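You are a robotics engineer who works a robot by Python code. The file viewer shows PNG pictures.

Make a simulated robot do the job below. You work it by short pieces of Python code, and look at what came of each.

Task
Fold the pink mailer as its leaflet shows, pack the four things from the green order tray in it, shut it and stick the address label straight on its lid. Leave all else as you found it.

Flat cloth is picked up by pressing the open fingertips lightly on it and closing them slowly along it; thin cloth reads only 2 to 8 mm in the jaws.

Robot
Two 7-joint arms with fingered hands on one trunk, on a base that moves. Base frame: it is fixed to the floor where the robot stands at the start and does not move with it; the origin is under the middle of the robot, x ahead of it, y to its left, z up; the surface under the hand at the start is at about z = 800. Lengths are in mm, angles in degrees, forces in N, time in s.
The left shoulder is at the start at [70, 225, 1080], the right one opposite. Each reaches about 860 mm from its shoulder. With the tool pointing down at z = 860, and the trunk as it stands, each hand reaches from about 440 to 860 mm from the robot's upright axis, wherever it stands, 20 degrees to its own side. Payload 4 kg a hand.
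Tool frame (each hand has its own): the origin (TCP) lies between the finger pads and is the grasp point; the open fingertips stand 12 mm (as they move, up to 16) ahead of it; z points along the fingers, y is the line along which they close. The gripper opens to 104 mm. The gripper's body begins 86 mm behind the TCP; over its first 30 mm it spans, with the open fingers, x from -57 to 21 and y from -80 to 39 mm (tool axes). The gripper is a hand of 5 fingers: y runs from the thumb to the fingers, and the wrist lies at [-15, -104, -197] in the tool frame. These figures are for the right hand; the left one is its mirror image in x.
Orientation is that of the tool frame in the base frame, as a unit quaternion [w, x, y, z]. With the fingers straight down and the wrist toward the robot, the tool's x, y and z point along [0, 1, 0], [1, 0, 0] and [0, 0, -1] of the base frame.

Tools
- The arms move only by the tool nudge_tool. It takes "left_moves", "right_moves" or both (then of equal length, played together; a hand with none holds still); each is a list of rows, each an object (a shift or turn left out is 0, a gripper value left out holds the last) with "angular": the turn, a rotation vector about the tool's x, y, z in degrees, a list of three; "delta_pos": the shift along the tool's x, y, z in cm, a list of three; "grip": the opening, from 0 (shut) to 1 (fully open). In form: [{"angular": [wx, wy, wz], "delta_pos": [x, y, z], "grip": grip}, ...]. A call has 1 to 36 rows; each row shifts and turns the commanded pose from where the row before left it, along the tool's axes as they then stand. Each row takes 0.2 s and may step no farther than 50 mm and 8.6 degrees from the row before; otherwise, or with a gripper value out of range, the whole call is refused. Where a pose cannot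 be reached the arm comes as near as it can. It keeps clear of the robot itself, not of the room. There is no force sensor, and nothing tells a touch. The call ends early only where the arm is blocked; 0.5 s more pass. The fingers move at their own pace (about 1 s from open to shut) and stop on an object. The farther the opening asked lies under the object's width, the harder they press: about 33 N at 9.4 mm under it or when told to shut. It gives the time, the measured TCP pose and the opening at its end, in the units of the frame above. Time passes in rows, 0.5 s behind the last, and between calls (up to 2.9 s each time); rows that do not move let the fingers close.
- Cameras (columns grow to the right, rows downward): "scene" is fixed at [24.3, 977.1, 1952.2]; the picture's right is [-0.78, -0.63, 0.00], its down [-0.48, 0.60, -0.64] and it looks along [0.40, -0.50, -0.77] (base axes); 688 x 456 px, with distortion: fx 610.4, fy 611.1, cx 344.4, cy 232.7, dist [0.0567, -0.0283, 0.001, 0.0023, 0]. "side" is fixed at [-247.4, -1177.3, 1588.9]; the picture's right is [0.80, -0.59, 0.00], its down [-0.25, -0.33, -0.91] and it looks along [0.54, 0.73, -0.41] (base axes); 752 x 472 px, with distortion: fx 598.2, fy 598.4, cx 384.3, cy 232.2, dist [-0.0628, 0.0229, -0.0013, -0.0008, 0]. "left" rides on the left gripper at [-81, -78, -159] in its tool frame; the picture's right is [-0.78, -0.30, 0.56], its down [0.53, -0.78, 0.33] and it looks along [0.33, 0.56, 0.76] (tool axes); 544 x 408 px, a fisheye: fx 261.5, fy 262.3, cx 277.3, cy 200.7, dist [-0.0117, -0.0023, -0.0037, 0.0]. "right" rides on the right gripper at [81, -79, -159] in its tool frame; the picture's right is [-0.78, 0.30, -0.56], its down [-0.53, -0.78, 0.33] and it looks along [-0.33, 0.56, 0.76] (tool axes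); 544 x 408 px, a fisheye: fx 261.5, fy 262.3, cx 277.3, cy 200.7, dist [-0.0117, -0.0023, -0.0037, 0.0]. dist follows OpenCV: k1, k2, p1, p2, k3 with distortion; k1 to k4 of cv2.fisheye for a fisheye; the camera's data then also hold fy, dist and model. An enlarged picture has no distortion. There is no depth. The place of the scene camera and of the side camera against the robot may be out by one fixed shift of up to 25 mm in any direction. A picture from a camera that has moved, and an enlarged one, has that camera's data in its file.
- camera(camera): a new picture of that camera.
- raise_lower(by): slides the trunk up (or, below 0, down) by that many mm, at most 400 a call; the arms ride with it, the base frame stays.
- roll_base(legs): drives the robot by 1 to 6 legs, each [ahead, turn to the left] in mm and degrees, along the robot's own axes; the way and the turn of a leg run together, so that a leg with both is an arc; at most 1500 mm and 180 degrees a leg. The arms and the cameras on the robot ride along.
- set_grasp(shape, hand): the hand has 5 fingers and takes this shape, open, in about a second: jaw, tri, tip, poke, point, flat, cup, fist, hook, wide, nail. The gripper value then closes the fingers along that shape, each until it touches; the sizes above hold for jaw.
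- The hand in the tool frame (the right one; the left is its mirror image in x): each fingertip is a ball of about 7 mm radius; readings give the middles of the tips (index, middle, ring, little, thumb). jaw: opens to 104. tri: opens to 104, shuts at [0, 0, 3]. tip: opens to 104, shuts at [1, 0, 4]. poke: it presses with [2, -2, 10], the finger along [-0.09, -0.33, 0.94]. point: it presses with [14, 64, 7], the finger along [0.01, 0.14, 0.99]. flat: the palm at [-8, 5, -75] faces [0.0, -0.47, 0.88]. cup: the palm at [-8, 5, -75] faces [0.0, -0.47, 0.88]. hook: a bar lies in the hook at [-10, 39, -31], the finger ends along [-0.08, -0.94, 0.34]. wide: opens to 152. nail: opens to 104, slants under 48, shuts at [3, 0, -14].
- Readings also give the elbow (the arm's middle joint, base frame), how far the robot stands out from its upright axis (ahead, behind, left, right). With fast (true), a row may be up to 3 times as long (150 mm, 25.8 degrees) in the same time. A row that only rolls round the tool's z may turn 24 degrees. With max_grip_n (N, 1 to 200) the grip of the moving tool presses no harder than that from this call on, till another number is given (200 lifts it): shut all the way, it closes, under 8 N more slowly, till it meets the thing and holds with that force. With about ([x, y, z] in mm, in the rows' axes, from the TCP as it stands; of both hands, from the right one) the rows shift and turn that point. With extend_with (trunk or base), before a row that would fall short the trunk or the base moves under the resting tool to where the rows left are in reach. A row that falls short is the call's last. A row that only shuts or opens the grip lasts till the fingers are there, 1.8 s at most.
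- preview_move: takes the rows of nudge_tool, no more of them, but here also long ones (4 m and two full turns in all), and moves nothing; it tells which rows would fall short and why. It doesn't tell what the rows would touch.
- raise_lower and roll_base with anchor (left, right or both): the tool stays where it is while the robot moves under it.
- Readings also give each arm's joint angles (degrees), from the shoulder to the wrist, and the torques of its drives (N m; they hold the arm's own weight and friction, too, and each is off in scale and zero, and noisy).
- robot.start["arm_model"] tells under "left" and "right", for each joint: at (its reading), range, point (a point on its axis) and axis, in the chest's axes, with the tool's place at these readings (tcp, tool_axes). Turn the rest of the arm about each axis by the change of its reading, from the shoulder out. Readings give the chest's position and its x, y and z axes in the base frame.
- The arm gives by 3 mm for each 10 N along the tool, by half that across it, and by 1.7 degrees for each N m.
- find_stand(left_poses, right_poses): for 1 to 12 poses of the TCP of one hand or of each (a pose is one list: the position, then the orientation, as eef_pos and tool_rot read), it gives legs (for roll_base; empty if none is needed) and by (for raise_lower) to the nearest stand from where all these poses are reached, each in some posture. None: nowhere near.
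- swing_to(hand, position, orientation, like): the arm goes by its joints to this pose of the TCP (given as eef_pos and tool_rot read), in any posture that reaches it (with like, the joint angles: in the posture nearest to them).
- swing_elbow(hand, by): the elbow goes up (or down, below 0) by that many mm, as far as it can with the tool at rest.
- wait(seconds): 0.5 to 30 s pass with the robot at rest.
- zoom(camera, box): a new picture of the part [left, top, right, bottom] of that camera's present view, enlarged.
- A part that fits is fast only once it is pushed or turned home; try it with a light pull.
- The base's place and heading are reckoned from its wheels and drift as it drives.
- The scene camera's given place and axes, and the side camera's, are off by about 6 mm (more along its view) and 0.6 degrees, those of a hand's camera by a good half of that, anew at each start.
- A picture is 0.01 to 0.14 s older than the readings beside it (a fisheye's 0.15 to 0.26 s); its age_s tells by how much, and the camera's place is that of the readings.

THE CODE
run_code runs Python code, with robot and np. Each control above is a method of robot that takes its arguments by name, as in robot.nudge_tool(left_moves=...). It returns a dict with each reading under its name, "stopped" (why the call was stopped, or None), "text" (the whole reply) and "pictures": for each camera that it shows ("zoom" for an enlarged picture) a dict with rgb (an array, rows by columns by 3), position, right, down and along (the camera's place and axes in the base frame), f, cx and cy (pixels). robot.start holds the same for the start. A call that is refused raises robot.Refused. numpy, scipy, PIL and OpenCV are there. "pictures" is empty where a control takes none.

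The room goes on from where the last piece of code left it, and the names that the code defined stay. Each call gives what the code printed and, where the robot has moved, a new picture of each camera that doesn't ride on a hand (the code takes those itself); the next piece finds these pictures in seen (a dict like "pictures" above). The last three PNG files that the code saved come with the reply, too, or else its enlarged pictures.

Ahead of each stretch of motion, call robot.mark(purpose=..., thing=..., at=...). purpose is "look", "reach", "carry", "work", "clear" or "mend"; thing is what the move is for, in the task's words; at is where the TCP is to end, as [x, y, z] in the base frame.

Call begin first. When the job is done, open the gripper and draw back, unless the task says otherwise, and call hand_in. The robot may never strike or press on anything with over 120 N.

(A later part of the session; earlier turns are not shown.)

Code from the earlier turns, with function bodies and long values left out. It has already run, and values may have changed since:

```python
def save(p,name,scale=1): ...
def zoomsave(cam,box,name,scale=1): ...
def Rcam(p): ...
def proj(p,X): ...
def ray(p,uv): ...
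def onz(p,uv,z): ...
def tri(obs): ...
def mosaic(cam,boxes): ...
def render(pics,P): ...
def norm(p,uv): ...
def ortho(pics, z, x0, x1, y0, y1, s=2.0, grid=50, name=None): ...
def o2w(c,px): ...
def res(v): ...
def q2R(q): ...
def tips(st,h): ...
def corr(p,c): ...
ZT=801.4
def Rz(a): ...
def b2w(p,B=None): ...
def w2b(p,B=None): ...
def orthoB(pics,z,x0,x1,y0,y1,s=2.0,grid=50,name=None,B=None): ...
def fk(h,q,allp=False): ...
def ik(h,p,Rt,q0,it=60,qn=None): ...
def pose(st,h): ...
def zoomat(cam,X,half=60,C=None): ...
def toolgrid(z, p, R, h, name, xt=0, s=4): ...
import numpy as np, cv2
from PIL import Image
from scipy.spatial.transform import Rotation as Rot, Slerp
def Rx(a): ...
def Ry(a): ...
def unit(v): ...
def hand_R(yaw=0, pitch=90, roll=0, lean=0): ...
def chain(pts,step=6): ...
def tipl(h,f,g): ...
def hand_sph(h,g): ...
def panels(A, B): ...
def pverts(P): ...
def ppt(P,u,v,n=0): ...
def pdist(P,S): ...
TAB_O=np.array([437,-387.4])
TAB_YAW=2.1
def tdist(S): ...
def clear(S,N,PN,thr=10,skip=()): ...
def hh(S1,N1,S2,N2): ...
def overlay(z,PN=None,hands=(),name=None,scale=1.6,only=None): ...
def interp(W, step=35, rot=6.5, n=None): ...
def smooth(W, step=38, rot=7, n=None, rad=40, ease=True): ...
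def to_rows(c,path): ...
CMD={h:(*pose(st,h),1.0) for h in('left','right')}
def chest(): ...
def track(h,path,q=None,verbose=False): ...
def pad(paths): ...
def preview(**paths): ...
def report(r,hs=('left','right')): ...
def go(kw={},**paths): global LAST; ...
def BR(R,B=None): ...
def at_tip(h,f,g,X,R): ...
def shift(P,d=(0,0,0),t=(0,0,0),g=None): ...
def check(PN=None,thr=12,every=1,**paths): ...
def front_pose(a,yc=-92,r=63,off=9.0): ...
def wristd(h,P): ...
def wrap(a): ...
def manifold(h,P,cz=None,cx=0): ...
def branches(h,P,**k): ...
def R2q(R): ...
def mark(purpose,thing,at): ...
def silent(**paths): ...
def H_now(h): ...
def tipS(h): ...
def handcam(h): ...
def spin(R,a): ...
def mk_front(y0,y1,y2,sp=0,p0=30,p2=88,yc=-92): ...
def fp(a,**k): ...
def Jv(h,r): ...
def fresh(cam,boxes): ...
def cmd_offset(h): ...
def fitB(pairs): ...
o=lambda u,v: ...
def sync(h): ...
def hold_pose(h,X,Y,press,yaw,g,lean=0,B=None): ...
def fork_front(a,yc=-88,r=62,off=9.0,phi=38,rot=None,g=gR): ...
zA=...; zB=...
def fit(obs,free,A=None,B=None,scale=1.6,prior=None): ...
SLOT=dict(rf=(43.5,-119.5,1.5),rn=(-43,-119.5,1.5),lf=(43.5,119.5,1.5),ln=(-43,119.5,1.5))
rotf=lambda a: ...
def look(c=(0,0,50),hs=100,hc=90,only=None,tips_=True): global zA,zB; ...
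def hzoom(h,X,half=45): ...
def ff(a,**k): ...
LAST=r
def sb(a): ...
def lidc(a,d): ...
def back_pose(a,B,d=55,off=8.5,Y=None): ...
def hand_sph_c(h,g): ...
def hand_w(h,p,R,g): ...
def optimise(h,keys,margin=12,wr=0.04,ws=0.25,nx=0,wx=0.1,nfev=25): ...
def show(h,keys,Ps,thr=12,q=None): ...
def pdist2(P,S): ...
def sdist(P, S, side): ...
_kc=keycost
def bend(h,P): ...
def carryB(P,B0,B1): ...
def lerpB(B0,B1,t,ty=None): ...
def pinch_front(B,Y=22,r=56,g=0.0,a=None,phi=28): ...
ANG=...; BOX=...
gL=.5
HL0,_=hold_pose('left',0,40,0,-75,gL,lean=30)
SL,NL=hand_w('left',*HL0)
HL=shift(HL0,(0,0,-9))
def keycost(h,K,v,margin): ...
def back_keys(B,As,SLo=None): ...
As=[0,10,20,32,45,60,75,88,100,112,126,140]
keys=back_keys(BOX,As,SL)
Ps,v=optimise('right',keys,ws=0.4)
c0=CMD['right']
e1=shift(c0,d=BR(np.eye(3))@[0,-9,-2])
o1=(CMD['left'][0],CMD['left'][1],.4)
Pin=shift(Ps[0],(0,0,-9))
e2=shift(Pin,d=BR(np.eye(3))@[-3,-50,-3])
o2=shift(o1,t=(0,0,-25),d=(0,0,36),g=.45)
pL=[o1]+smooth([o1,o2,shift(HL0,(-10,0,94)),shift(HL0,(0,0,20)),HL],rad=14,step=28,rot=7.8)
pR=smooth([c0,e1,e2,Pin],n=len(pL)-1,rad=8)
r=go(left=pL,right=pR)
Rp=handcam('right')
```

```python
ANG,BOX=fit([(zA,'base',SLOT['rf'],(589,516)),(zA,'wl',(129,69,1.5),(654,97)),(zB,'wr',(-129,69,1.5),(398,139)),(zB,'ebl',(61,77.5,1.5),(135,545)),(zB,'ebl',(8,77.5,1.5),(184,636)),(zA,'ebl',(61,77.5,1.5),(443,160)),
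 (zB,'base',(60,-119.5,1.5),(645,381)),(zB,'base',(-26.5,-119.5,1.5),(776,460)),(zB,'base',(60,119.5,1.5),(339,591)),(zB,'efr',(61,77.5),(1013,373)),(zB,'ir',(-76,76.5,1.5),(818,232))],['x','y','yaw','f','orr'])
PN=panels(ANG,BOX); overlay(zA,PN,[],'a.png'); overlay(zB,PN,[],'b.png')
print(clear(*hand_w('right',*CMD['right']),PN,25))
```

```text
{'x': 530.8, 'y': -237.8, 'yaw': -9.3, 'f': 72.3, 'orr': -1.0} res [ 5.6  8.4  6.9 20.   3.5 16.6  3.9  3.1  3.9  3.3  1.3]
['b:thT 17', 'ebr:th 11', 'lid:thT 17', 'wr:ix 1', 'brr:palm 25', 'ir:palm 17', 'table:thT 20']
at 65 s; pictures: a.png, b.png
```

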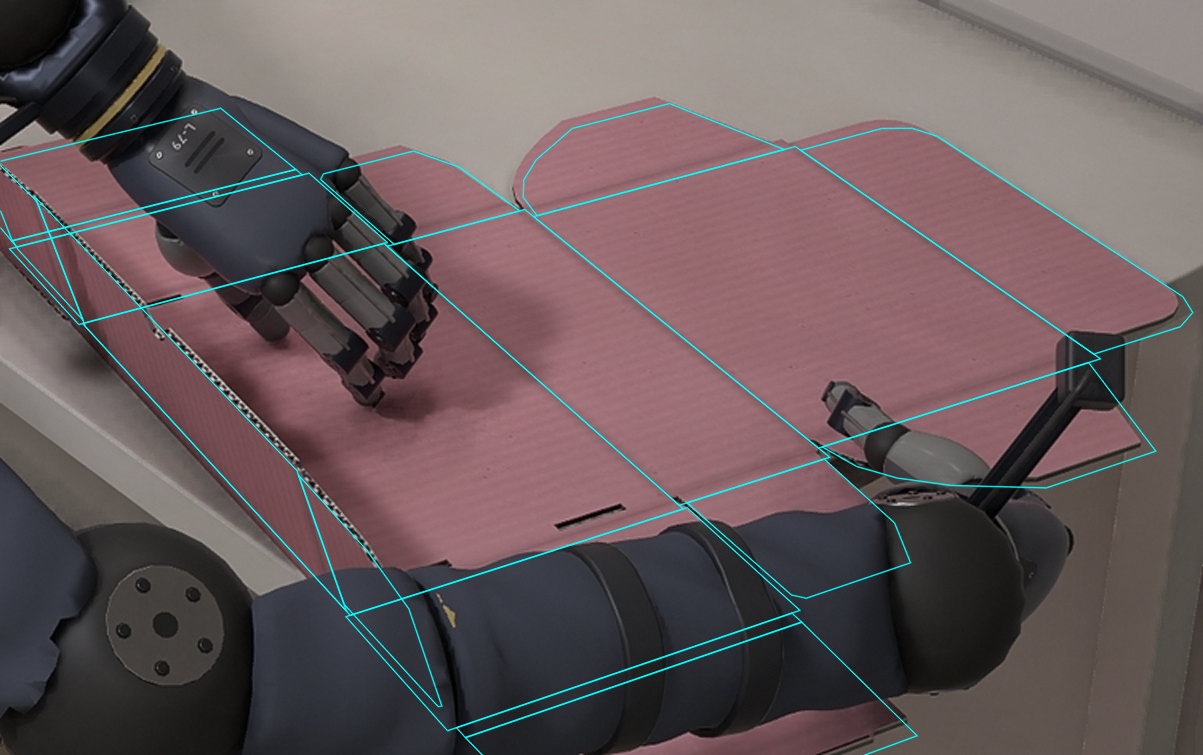

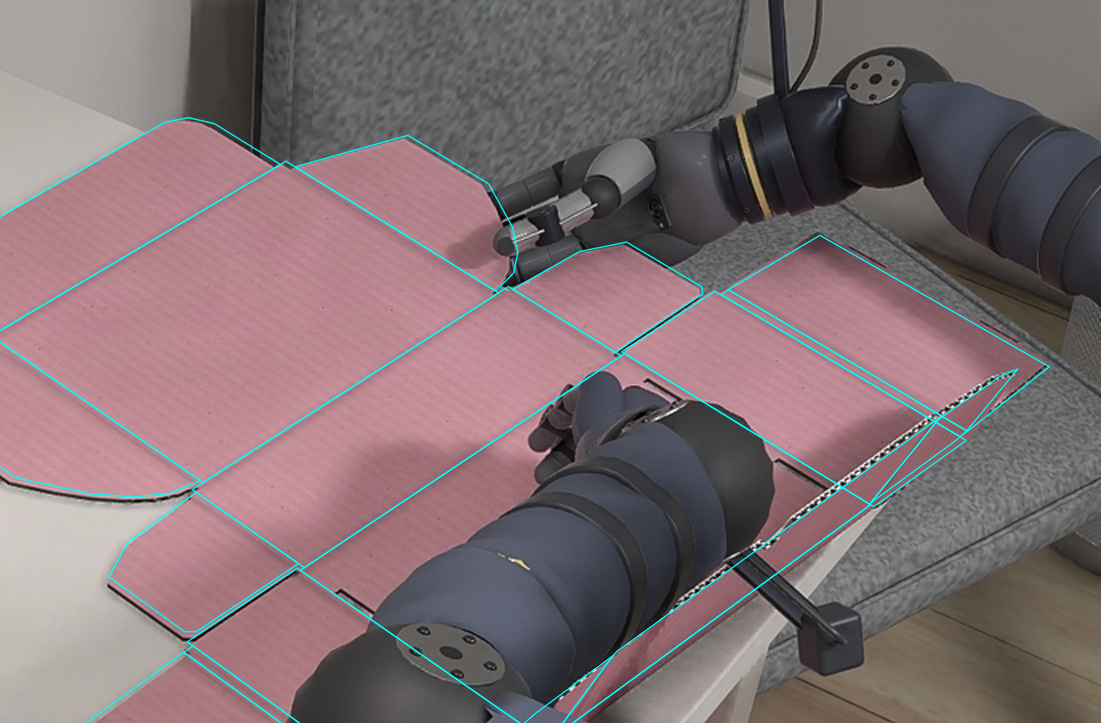

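```python
ANG,BOX=fit([(zA,'base',SLOT['rf'],(589,516)),(zA,'wl',(129,69,1.5),(654,97)),(zB,'wr',(-129,69,1.5),(398,139)),(zB,'ebl',(73,52,1.5),(135,545)),(zB,'ebl',(61,77.5,1.5),(109,584)),(zA,'ebl',(73,52,1.5),(443,160)),
 (zB,'base',(60,-119.5,1.5),(645,381)),(zB,'base',(-26.5,-119.5,1.5),(776,460)),(zB,'base',(60,119.5,1.5),(339,591)),(zB,'efr',(61,77.5),(1013,373)),(zB,'ir',(-76,76.5,1.5),(818,232)),(zA,'ir',(-76,76.5,1.5),(907,720))],['x','y','yaw','f','orr'])
PN=panels(ANG,BOX); overlay(zA,PN,[],'a.png'); overlay(zB,PN,[],'b.png')
print(clear(*hand_w('right',*CMD['right']),PN,25))
```

```text
{'x': 528.1, 'y': -233.3, 'yaw': -8.7, 'f': 73.1, 'orr': 0.0} res [0.9 0.4 2.1 4.4 0.5 1.2 0.5 0.6 0.8 1.3 0.9 0.7]
['b:thT 18', 'ebr:th 13', 'lid:thT 19', 'wr:ix 3', 'ir:palm 17', 'table:thT 20']
at 65 s; pictures: a.png, b.png
```

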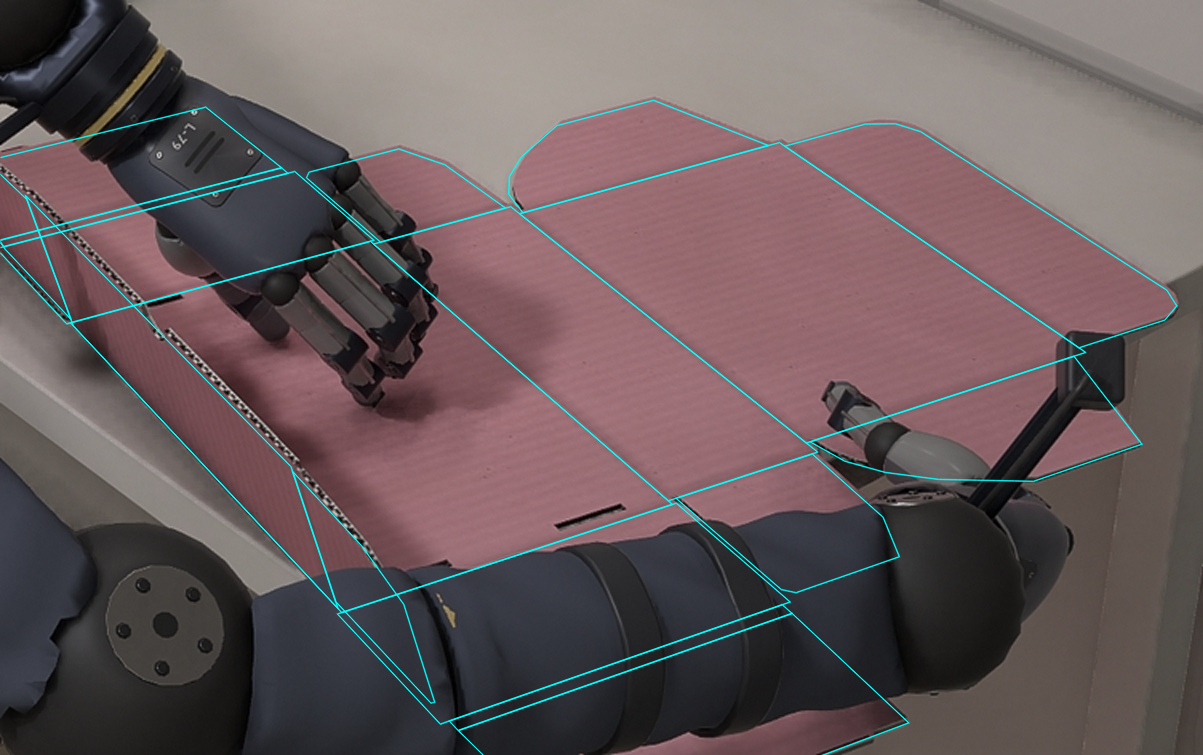

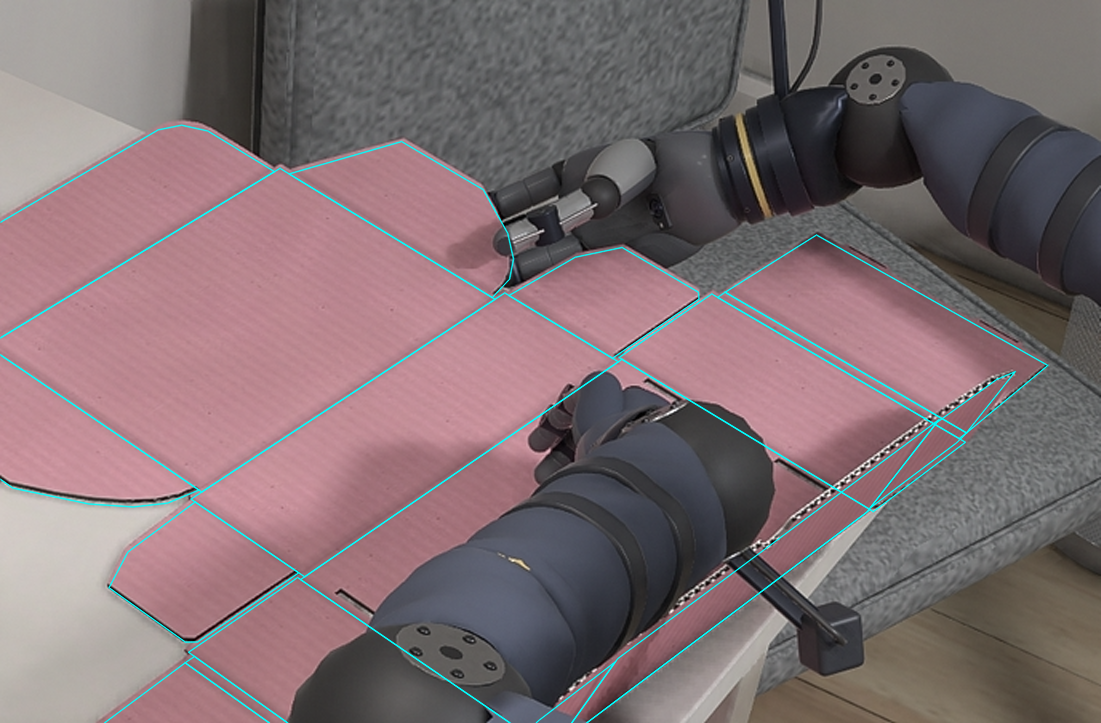

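```python
Bold=dict(c=np.array([528.0,-241.0,ZT]),yaw=-7.2)
Ps=[carryB(P,Bold,BOX) for P in Ps]
def along(As,Ps,vals):
    sl=Slerp(As,Rot.from_matrix([P[1] for P in Ps])); from scipy.interpolate import CubicSpline
    cs=CubicSpline(As,np.array([P[0] for P in Ps])); return [(cs(a),sl(a).as_matrix(),float(np.interp(a,As,[P[2] for P in Ps]))) for a in vals]
path=along(As,Ps,[0,4,10,17,24,31,38,45,52,57,60])
s=silent(right=path); print(s)
if 'every' in s:
    mark('work','pink mailer back wall',path[-1][0])
    r=go(right=path); ANG['b']=60; ANG['lid']=20
    look((60,-30,120),hs=130,hc=120)
```

```text
every row is in reach
t 68.3 rows 11 chest [-1.8, 0.4, 1080.0]
left at [ 534.5 -202.4  817.2] err [ 0.4 -0.7 11.6] rot err [ 0.6 -0.9  0. ] open 51.7 q [  92.   -2. -109.   85.   48.  -37.   21.] elbow [ 400.  196. 1083.]
right at [ 601.8 -372.5  920.3] err [-0.6 -0.9 -0.2] rot err [ 0.1 -0.1  0. ] open 80.1 q [ 40.  46. -13.  50. 130. -79.   5.] elbow [ 234. -459.  916.]
at 68 s; pictures: scene, side, a.png, b.png
```

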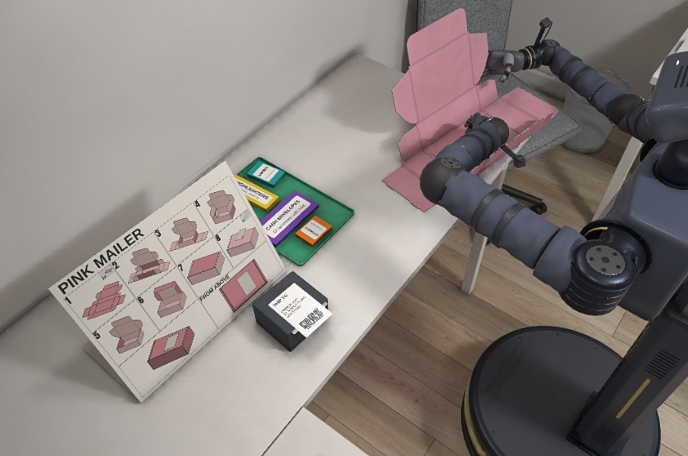

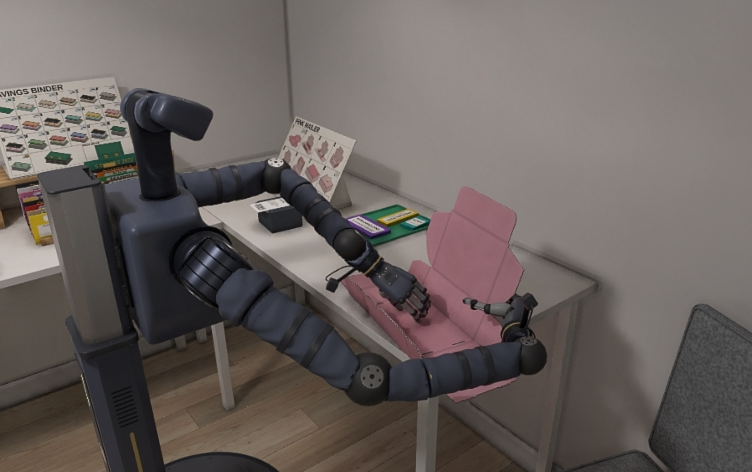

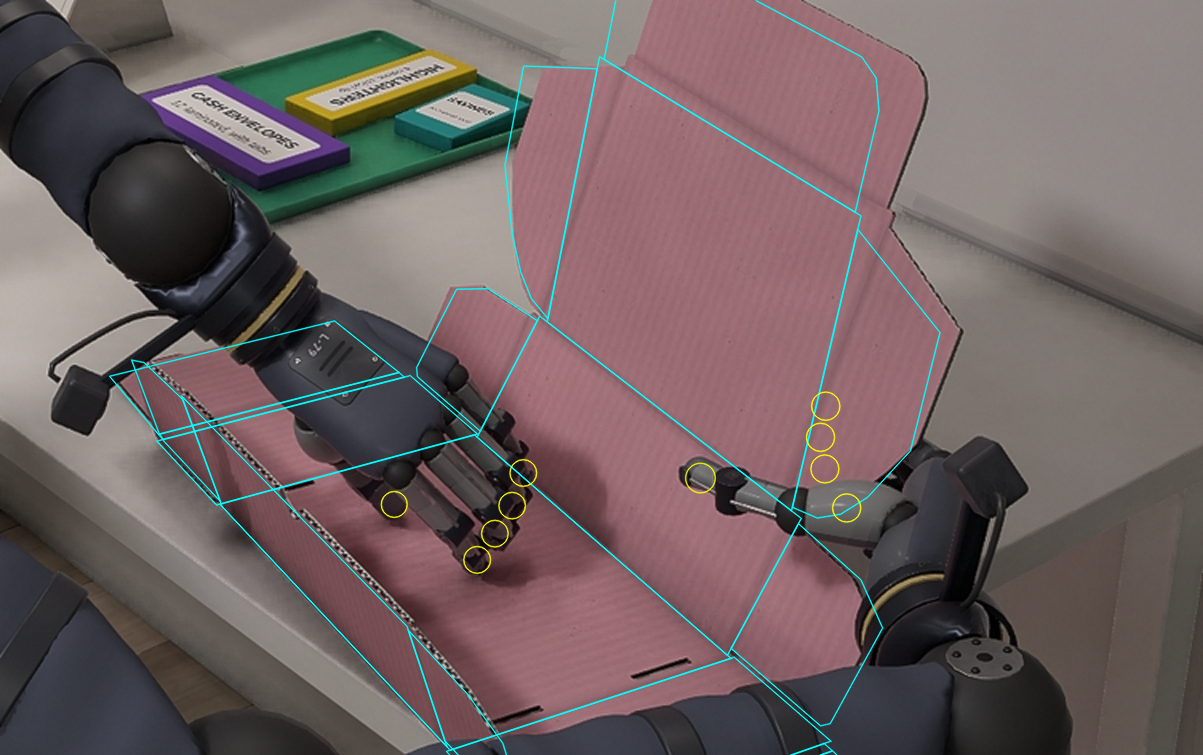

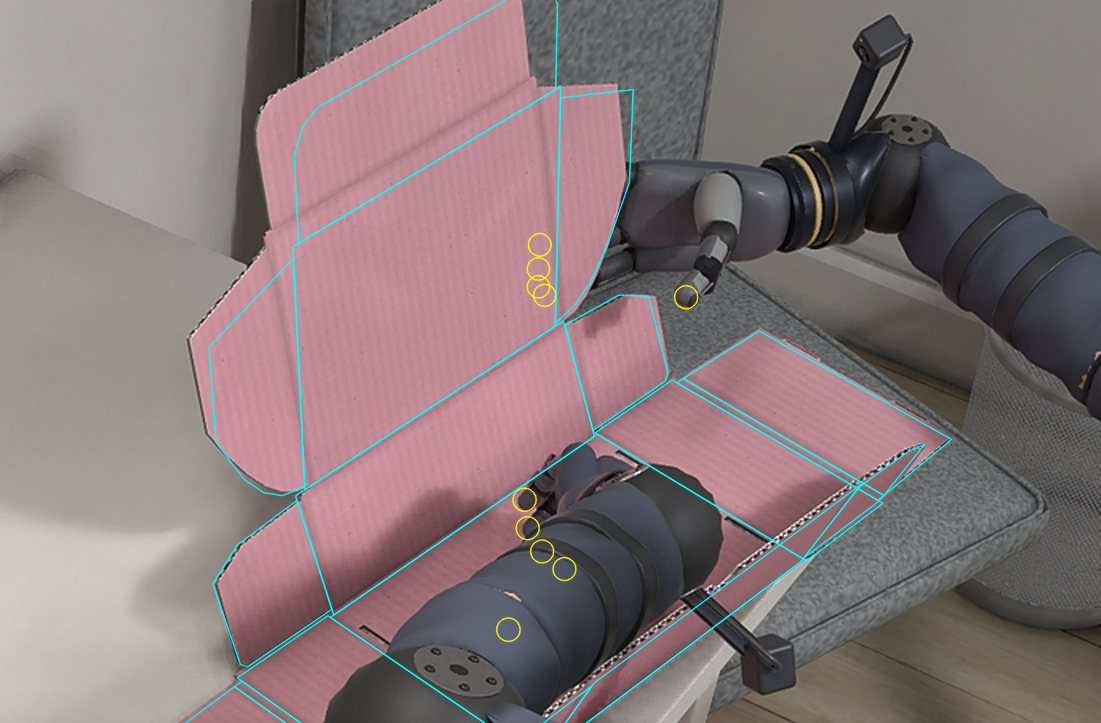

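```python
ANG,_=fit([(zA,'lid',(114.5,159),(893,213)),(zA,'lid',(-114.5,159),(628,56)),(zB,'lid',(114.5,159),(534,78)),(zB,'lid',(-114.5,159),(266,231)),(zB,'ebl',(61,77.5),(213,584)),(zA,'ebl',(61,77.5),(451,287))],['b','lid'])
path=along(As,Ps,[66,73,80,87,94,99,102])
s=silent(right=path); print(s)
if 'every' in s:
    mark('work','pink mailer back wall',path[-1][0])
    r=go(right=path); ANG['b']=104; ANG['lid']=20
    look((20,-30,120),hs=130,hc=120)
```

```text
{'b': 63.1, 'lid': 8.2} res [0.8 0.5 0.4 3.2 1.9 0.6]
every row is in reach
Traceback (most recent call last):
  File "code61", line 7, in <module>
    r=go(right=path); ANG['b']=104; ANG['lid']=20
  File "code11", line 152, in go
    r=robot.nudge_tool(**{h+'_moves':to_rows(CMD[h],v) for h,v in part.items()},**kw); LAST=r; LOG.append(r)
Refused: row 1 steps farther than a row can; nothing moved
at 68 s; pictures: scene, side
```

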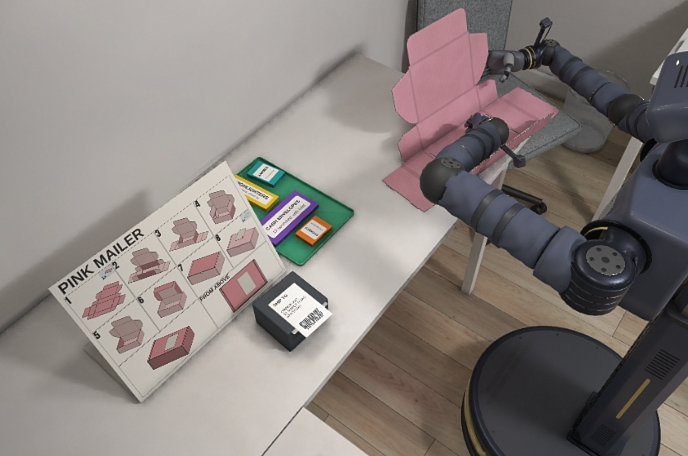

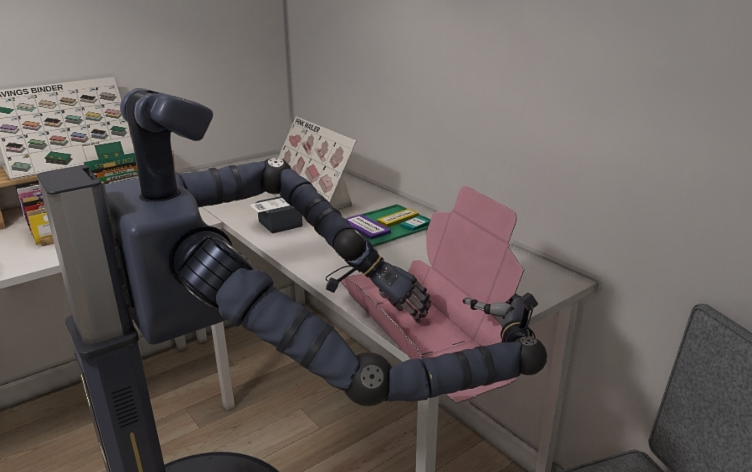

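```python
_go=go
def go(kw={},**paths):
    paths=pad(paths); n=len(next(iter(paths.values()))); out={h:[] for h in paths}; prev={h:CMD[h] for h in paths}
    for i in range(n):
        k=max(max(np.linalg.norm(paths[h][i][0]-prev[h][0])/49,np.degrees(Rot.from_matrix(prev[h][1].T@paths[h][i][1]).magnitude())/8.5) for h in paths); k=max(1,int(np.ceil(k)))
        for h in paths: out[h]+=interp([prev[h],paths[h][i]],n=k); prev[h]=paths[h][i]
    return _go(kw,**out)
key=along(As,Ps,list(np.linspace(60,102,15)))
path=smooth(key,rad=4,rot=7.8)
print(len(path),silent(right=path))
mark('work','pink mailer back wall',path[-1][0])
r=go(right=path); ANG['b']=106; ANG['lid']=18
look((20,-30,120),hs=130,hc=120)
```

```text
11 every row is in reach
t 71.1 rows 11 chest [-1.8, 0.7, 1081.7]
left at [ 535.  -202.2  817.3] err [ 0.9 -0.5 11.7] rot err [ 0.7 -0.8 -0. ] open 51.0 q [  92.   -2. -109.   85.   48.  -37.   21.] elbow [ 400.  192. 1085.]
right at [ 502.8 -380.5  910.5] err [ 0.8 -0.   1.3] rot err [ 0.1 -0.3  0.3] open 101.4 q [ 14.  68.   0.  90. 118. -68. -29.] elbow [ 120. -529.  964.]
at 71 s; pictures: scene, side, a.png, b.png
```

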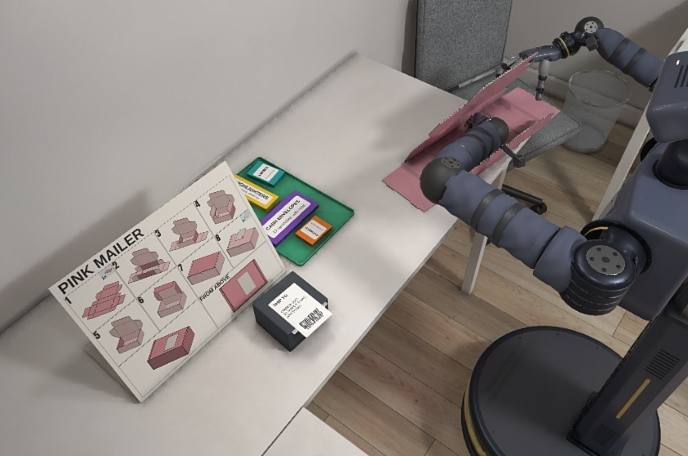

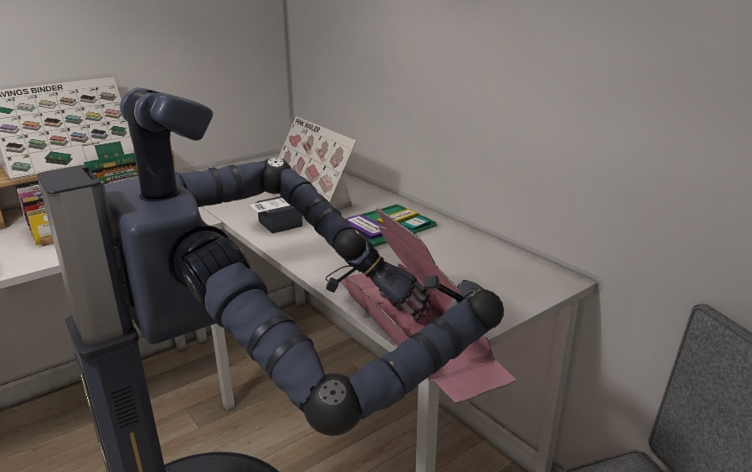

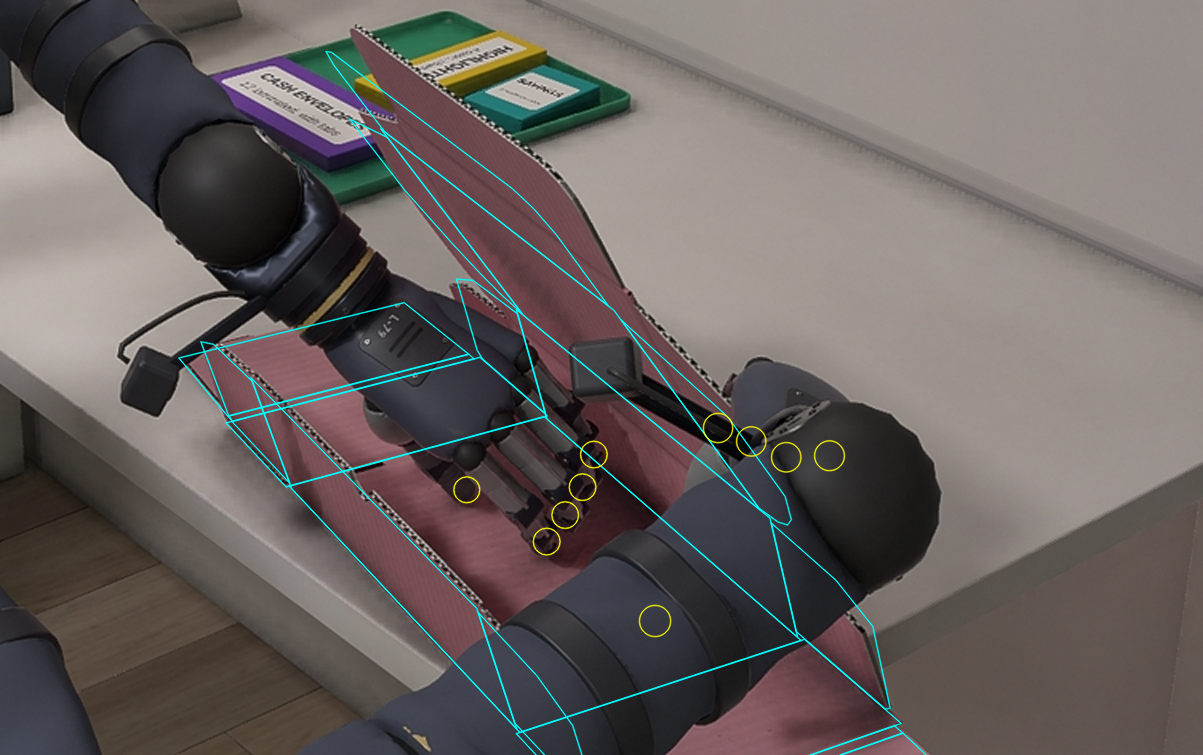

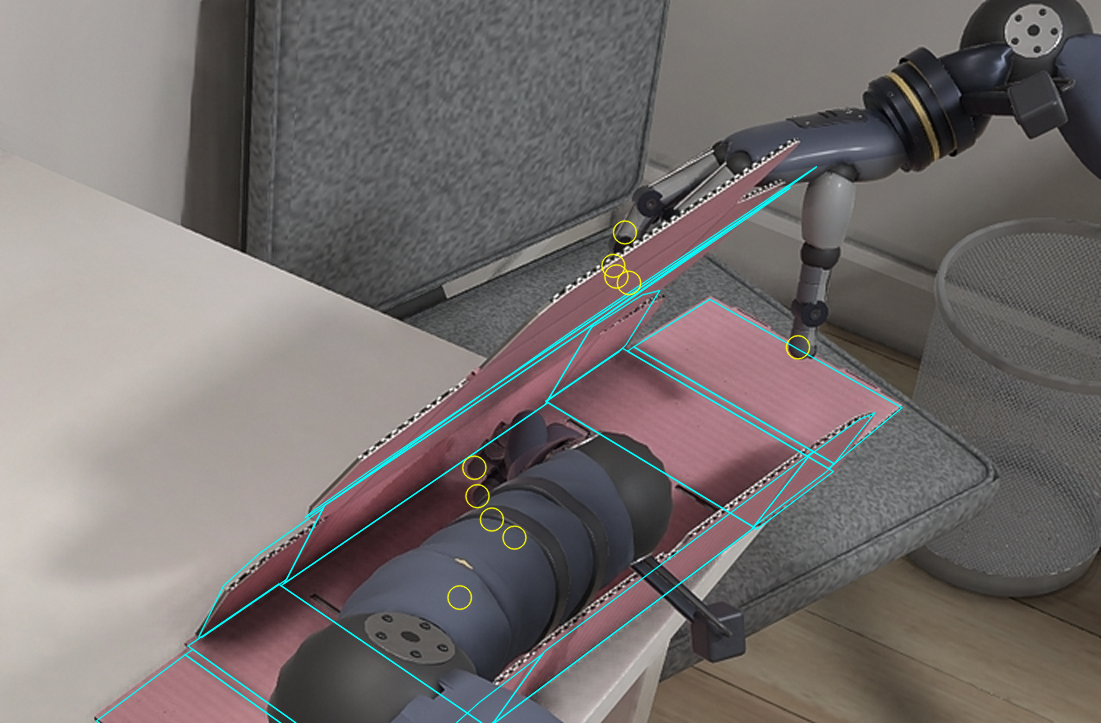

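```python
ANG,_=fit([(zA,'lid',(114.5,159),(628,291)),(zA,'wl',(129,69),(361,112)),(zB,'lid',(-114.5,159),(473,374)),(zB,'wl',(129,69),(358,458)),(zB,'wr',(-129,69),(783,183)),(zB,'ebr',(-61,77.5),(664,297)),(zB,'ebl',(61,77.5),(224,591)),(zA,'ebl',(61,77.5),(449,283))],['b','lid'])
PN=panels(ANG,BOX)
print(pdist(PN['lid'],tipS('right')),(tips(LAST,'right')-PN['lid'][0])@PN['lid'][1])
SL,NL=hand_w('left',*pose(LAST,'left'),.5)
for a in (110,114,118,122): print(a,clear(SL,NL,panels({**ANG,'b':a,'lid':11},BOX),25,skip=('base','table','f')))
```

```text
{'b': 110.0, 'lid': 8.5} res [1.2 2.4 1.8 2.5 4.3 1.6 2.4 0.8]
[-0.89  8.54 21.05 44.11 98.85] [[110.45  55.7   -7.61]
 [118.38  42.74 -16.59]
 [131.36  32.8  -24.27]
 [151.93  36.15 -36.97]
 [183.31  58.57  82.4 ]]
110 ['b:ltT 15', 'lid:lt 12']
114 ['b:lt 9', 'lid:palm 4', 'tk:wrist 25']
118 ['b:lt 4', 'lid:palm -5', 'wl:wrist 11', 'tk:wrist 8']
122 ['b:lt -1', 'lid:palm -14', 'wl:wrist -4', 'tk:wrist -10']
at 71 s; pictures: none, as the robot has not moved
```

```python
pl=PN['lid']; dn=-pl[1][:,1]*4+pl[1][:,2]*4
pR=interp([CMD['right'],shift(CMD['right'],dn)],n=3)
pL=interp([CMD['left'],shift(CMD['left'],(0,0,5)),shift(CMD['left'],(0,0,18))],n=2)
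mark('clear','pink mailer floor',pL[-1][0])
r=go(left=pL,right=pR); ANG['b']=112
look((20,-30,120),hs=130,hc=120)
```

```text
t 73.3 rows 4 chest [0.3, 0.1, 1080.2]
left at [ 533.1 -202.7  823. ] err [-1.  -1.  -0.6] rot err [-0.2 -0.1  0.2] open 51.8 q [  92.   -1. -108.   86.   49.  -37.   21.] elbow [ 402.  200. 1087.]
right at [ 500.3 -380.3  904.1] err [-0.1 -0.1  0.4] rot err [ 0.1 -0.1  0.4] open 101.7 q [ 12.  68.   1.  91. 119. -67. -29.] elbow [ 119. -531.  961.]
at 73 s; pictures: scene, side, a.png, b.png
```

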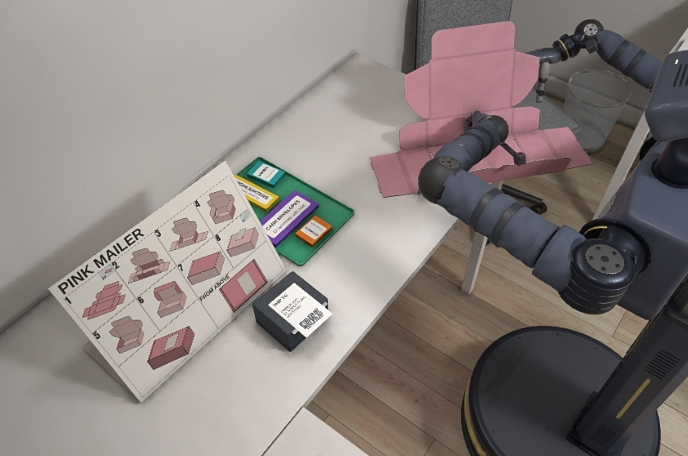

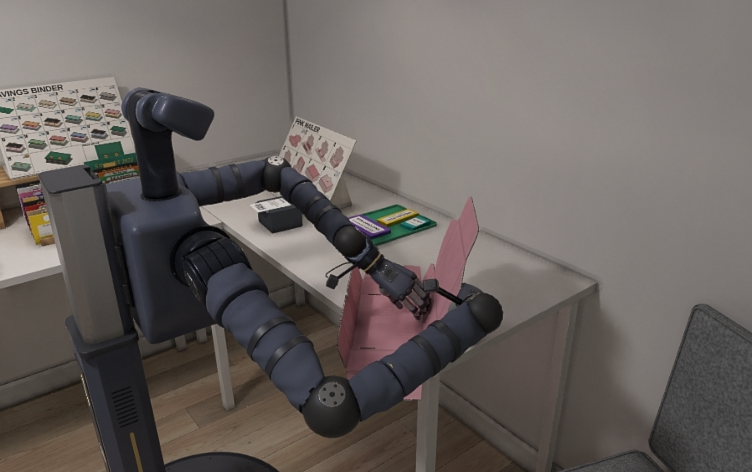

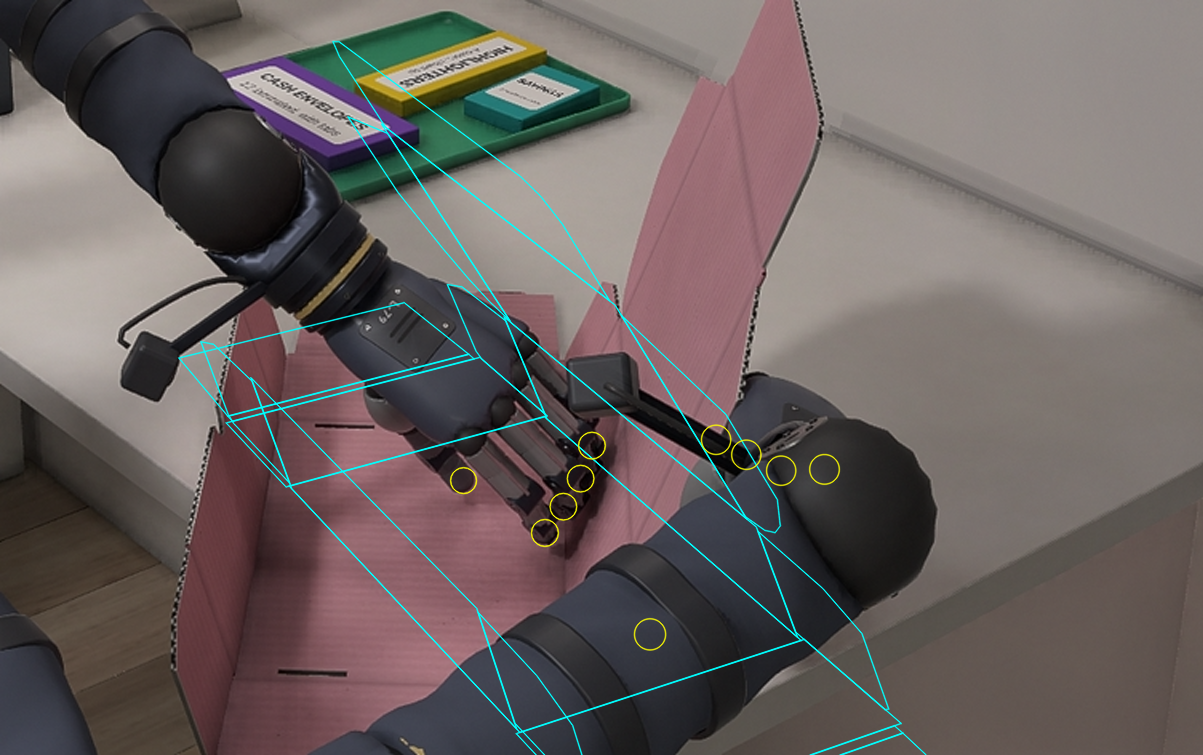

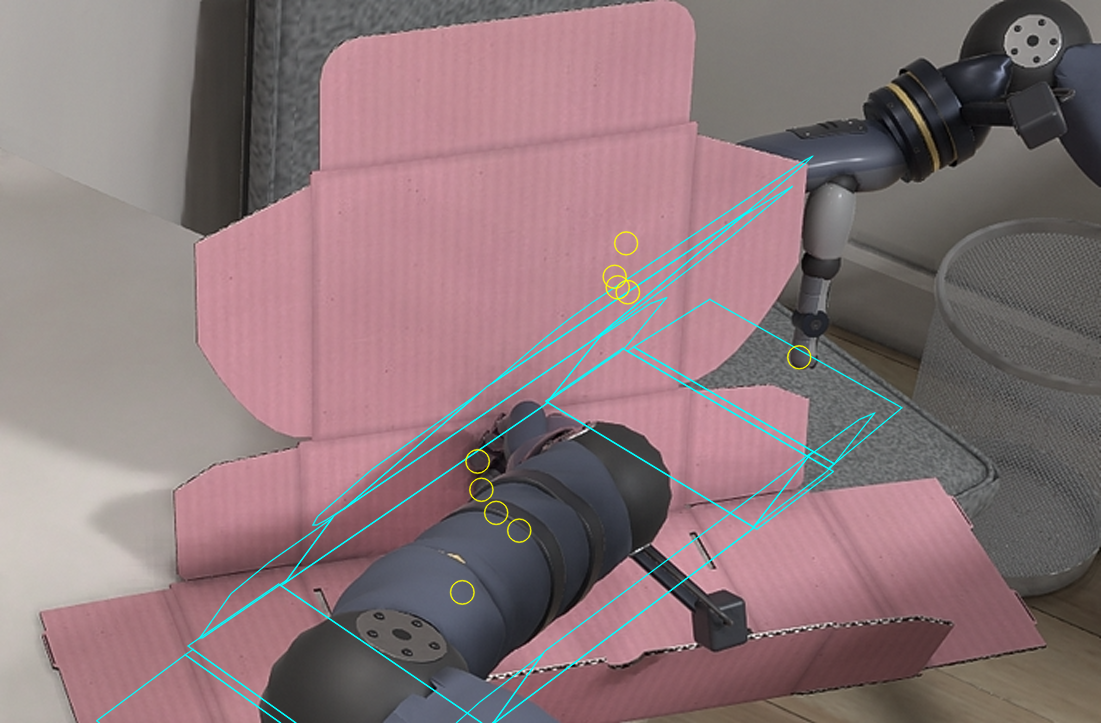

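```python
BOX=dict(c=np.array([460,-210,ZT]),yaw=-43); ANG['b']=75; ANG['lid']=5
ANG,BOX=fit([(zB,'lid',(-114.5,159),(312,172)),(zB,'lid',(114.5,159),(696,122)),(zB,'wl',(129,69),(196,242)),(zB,'wr',(-129,69),(806,163)),(zB,'ebl',(61,77.5),(174,490)),(zB,'ebr',(-61,77.5),(808,399)),
(zB,'il',(76,76.5,1.5),(40,611)),(zB,'ir',(-76,76.5,1.5),(936,478)),(zB,'ir',(76,76.5,1.5),(1046,645)),(zB,'base',SLOT['rf'],(703,551)),(zB,'efr',(61,77.5),(951,623)),(zA,'base',SLOT['ln'],(344,426)),(zA,'base',SLOT['rn'],(312,673)),(zA,'lid',(114.5,159),(764,268))],['x','y','yaw','f','b','lid'])
PN=panels(ANG,BOX); overlay(zA,PN,[],'a.png'); overlay(zB,PN,[],'b.png')
print(w2b(tips(LAST,'left')),clear(*hand_w('left',*pose(LAST,'left'),.5),PN,25),clear(*hand_w('right',*pose(LAST,'right'),1),PN,25))
def com(PN):
    m=[];c=[]
    for k,P in PN.items():
        V=P[2]; x,y=V[:,0],V[:,1]; cr=x*np.roll(y,-1)-np.roll(x,-1)*y; A=cr.sum()/2; cx=((x+np.roll(x,-1))*cr).sum()/6/A; cy=((y+np.roll(y,-1))*cr).sum()/6/A; m.append(abs(A)); c.append(ppt(P,cx,cy))
    return np.average(c,axis=0,weights=m),sum(m)
print(com(PN),pverts(PN['base']))
def topview(PN,hands=(),name='c.png',x0=200,x1=1000,y0=-650,y1=450,s=1.0):
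    im=np.full((int((x1-x0)*s),int((y1-y0)*s),3),255,np.uint8); px=lambda X:np.array([[(y1-p[1])*s,(x1-p[0])*s] for p in X]).round().astype(np.int32)
    T=np.array([[0,0,0],[620,0,0],[620,1500,0],[0,1500,0]])@Rz(TAB_YAW).T+np.r_[TAB_O,0]; cv2.fillPoly(im,[px(T)],(225,225,225))
    cv2.polylines(im,[px([(632,168),(967,174),(963,392),(627,385)])],True,(0,140,60),2)
    for k,P in PN.items(): cv2.polylines(im,[px(pverts(P))],True,(200,60,120),2 if k=='base' else 1)
    for S in hands:
        for q in S: cv2.circle(im,tuple(int(v) for v in px([q])[0]),int(q[3]*s),(60,60,200),1)
    cv2.circle(im,tuple(int(v) for v in px([com(PN)[0]])[0]),5,(0,0,0),-1); Image.fromarray(im).save(name)
topview(PN,[H_now('left'),H_now('right')])
```

```text
{'x': 485.4, 'y': -184.8, 'yaw': -39.5, 'f': 73.3, 'b': 68.8, 'lid': 1.4} res [0.9 1.1 0.6 1.5 0.2 0.5 0.7 0.1 0.5 0.7 1.1 1.1 0.2 2.8]
[[69.6  -9.32 17.41]
 [78.99  3.39 25.79]
 [87.77 11.72 38.06]
 [93.2  15.05 56.24]
 [25.69 41.56 16.75]] ['base:thT 7', 'f:cam 24', 'b:rgT -2', 'lid:lt 13', 'table:thT 10'] ['ebr:thT 12', 'lid:ix 8', 'wr:palm -4']
(array([ 520.49, -213.69,  866.51]), np.float64(220277.5)) [[ 343.06 -230.11  802.9 ]
 [ 468.09 -333.12  802.9 ]
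 [ 627.7  -139.41  802.9 ]
 [ 502.67  -36.39  802.9 ]]
at 73 s; pictures: a.png, b.png, c.png
```

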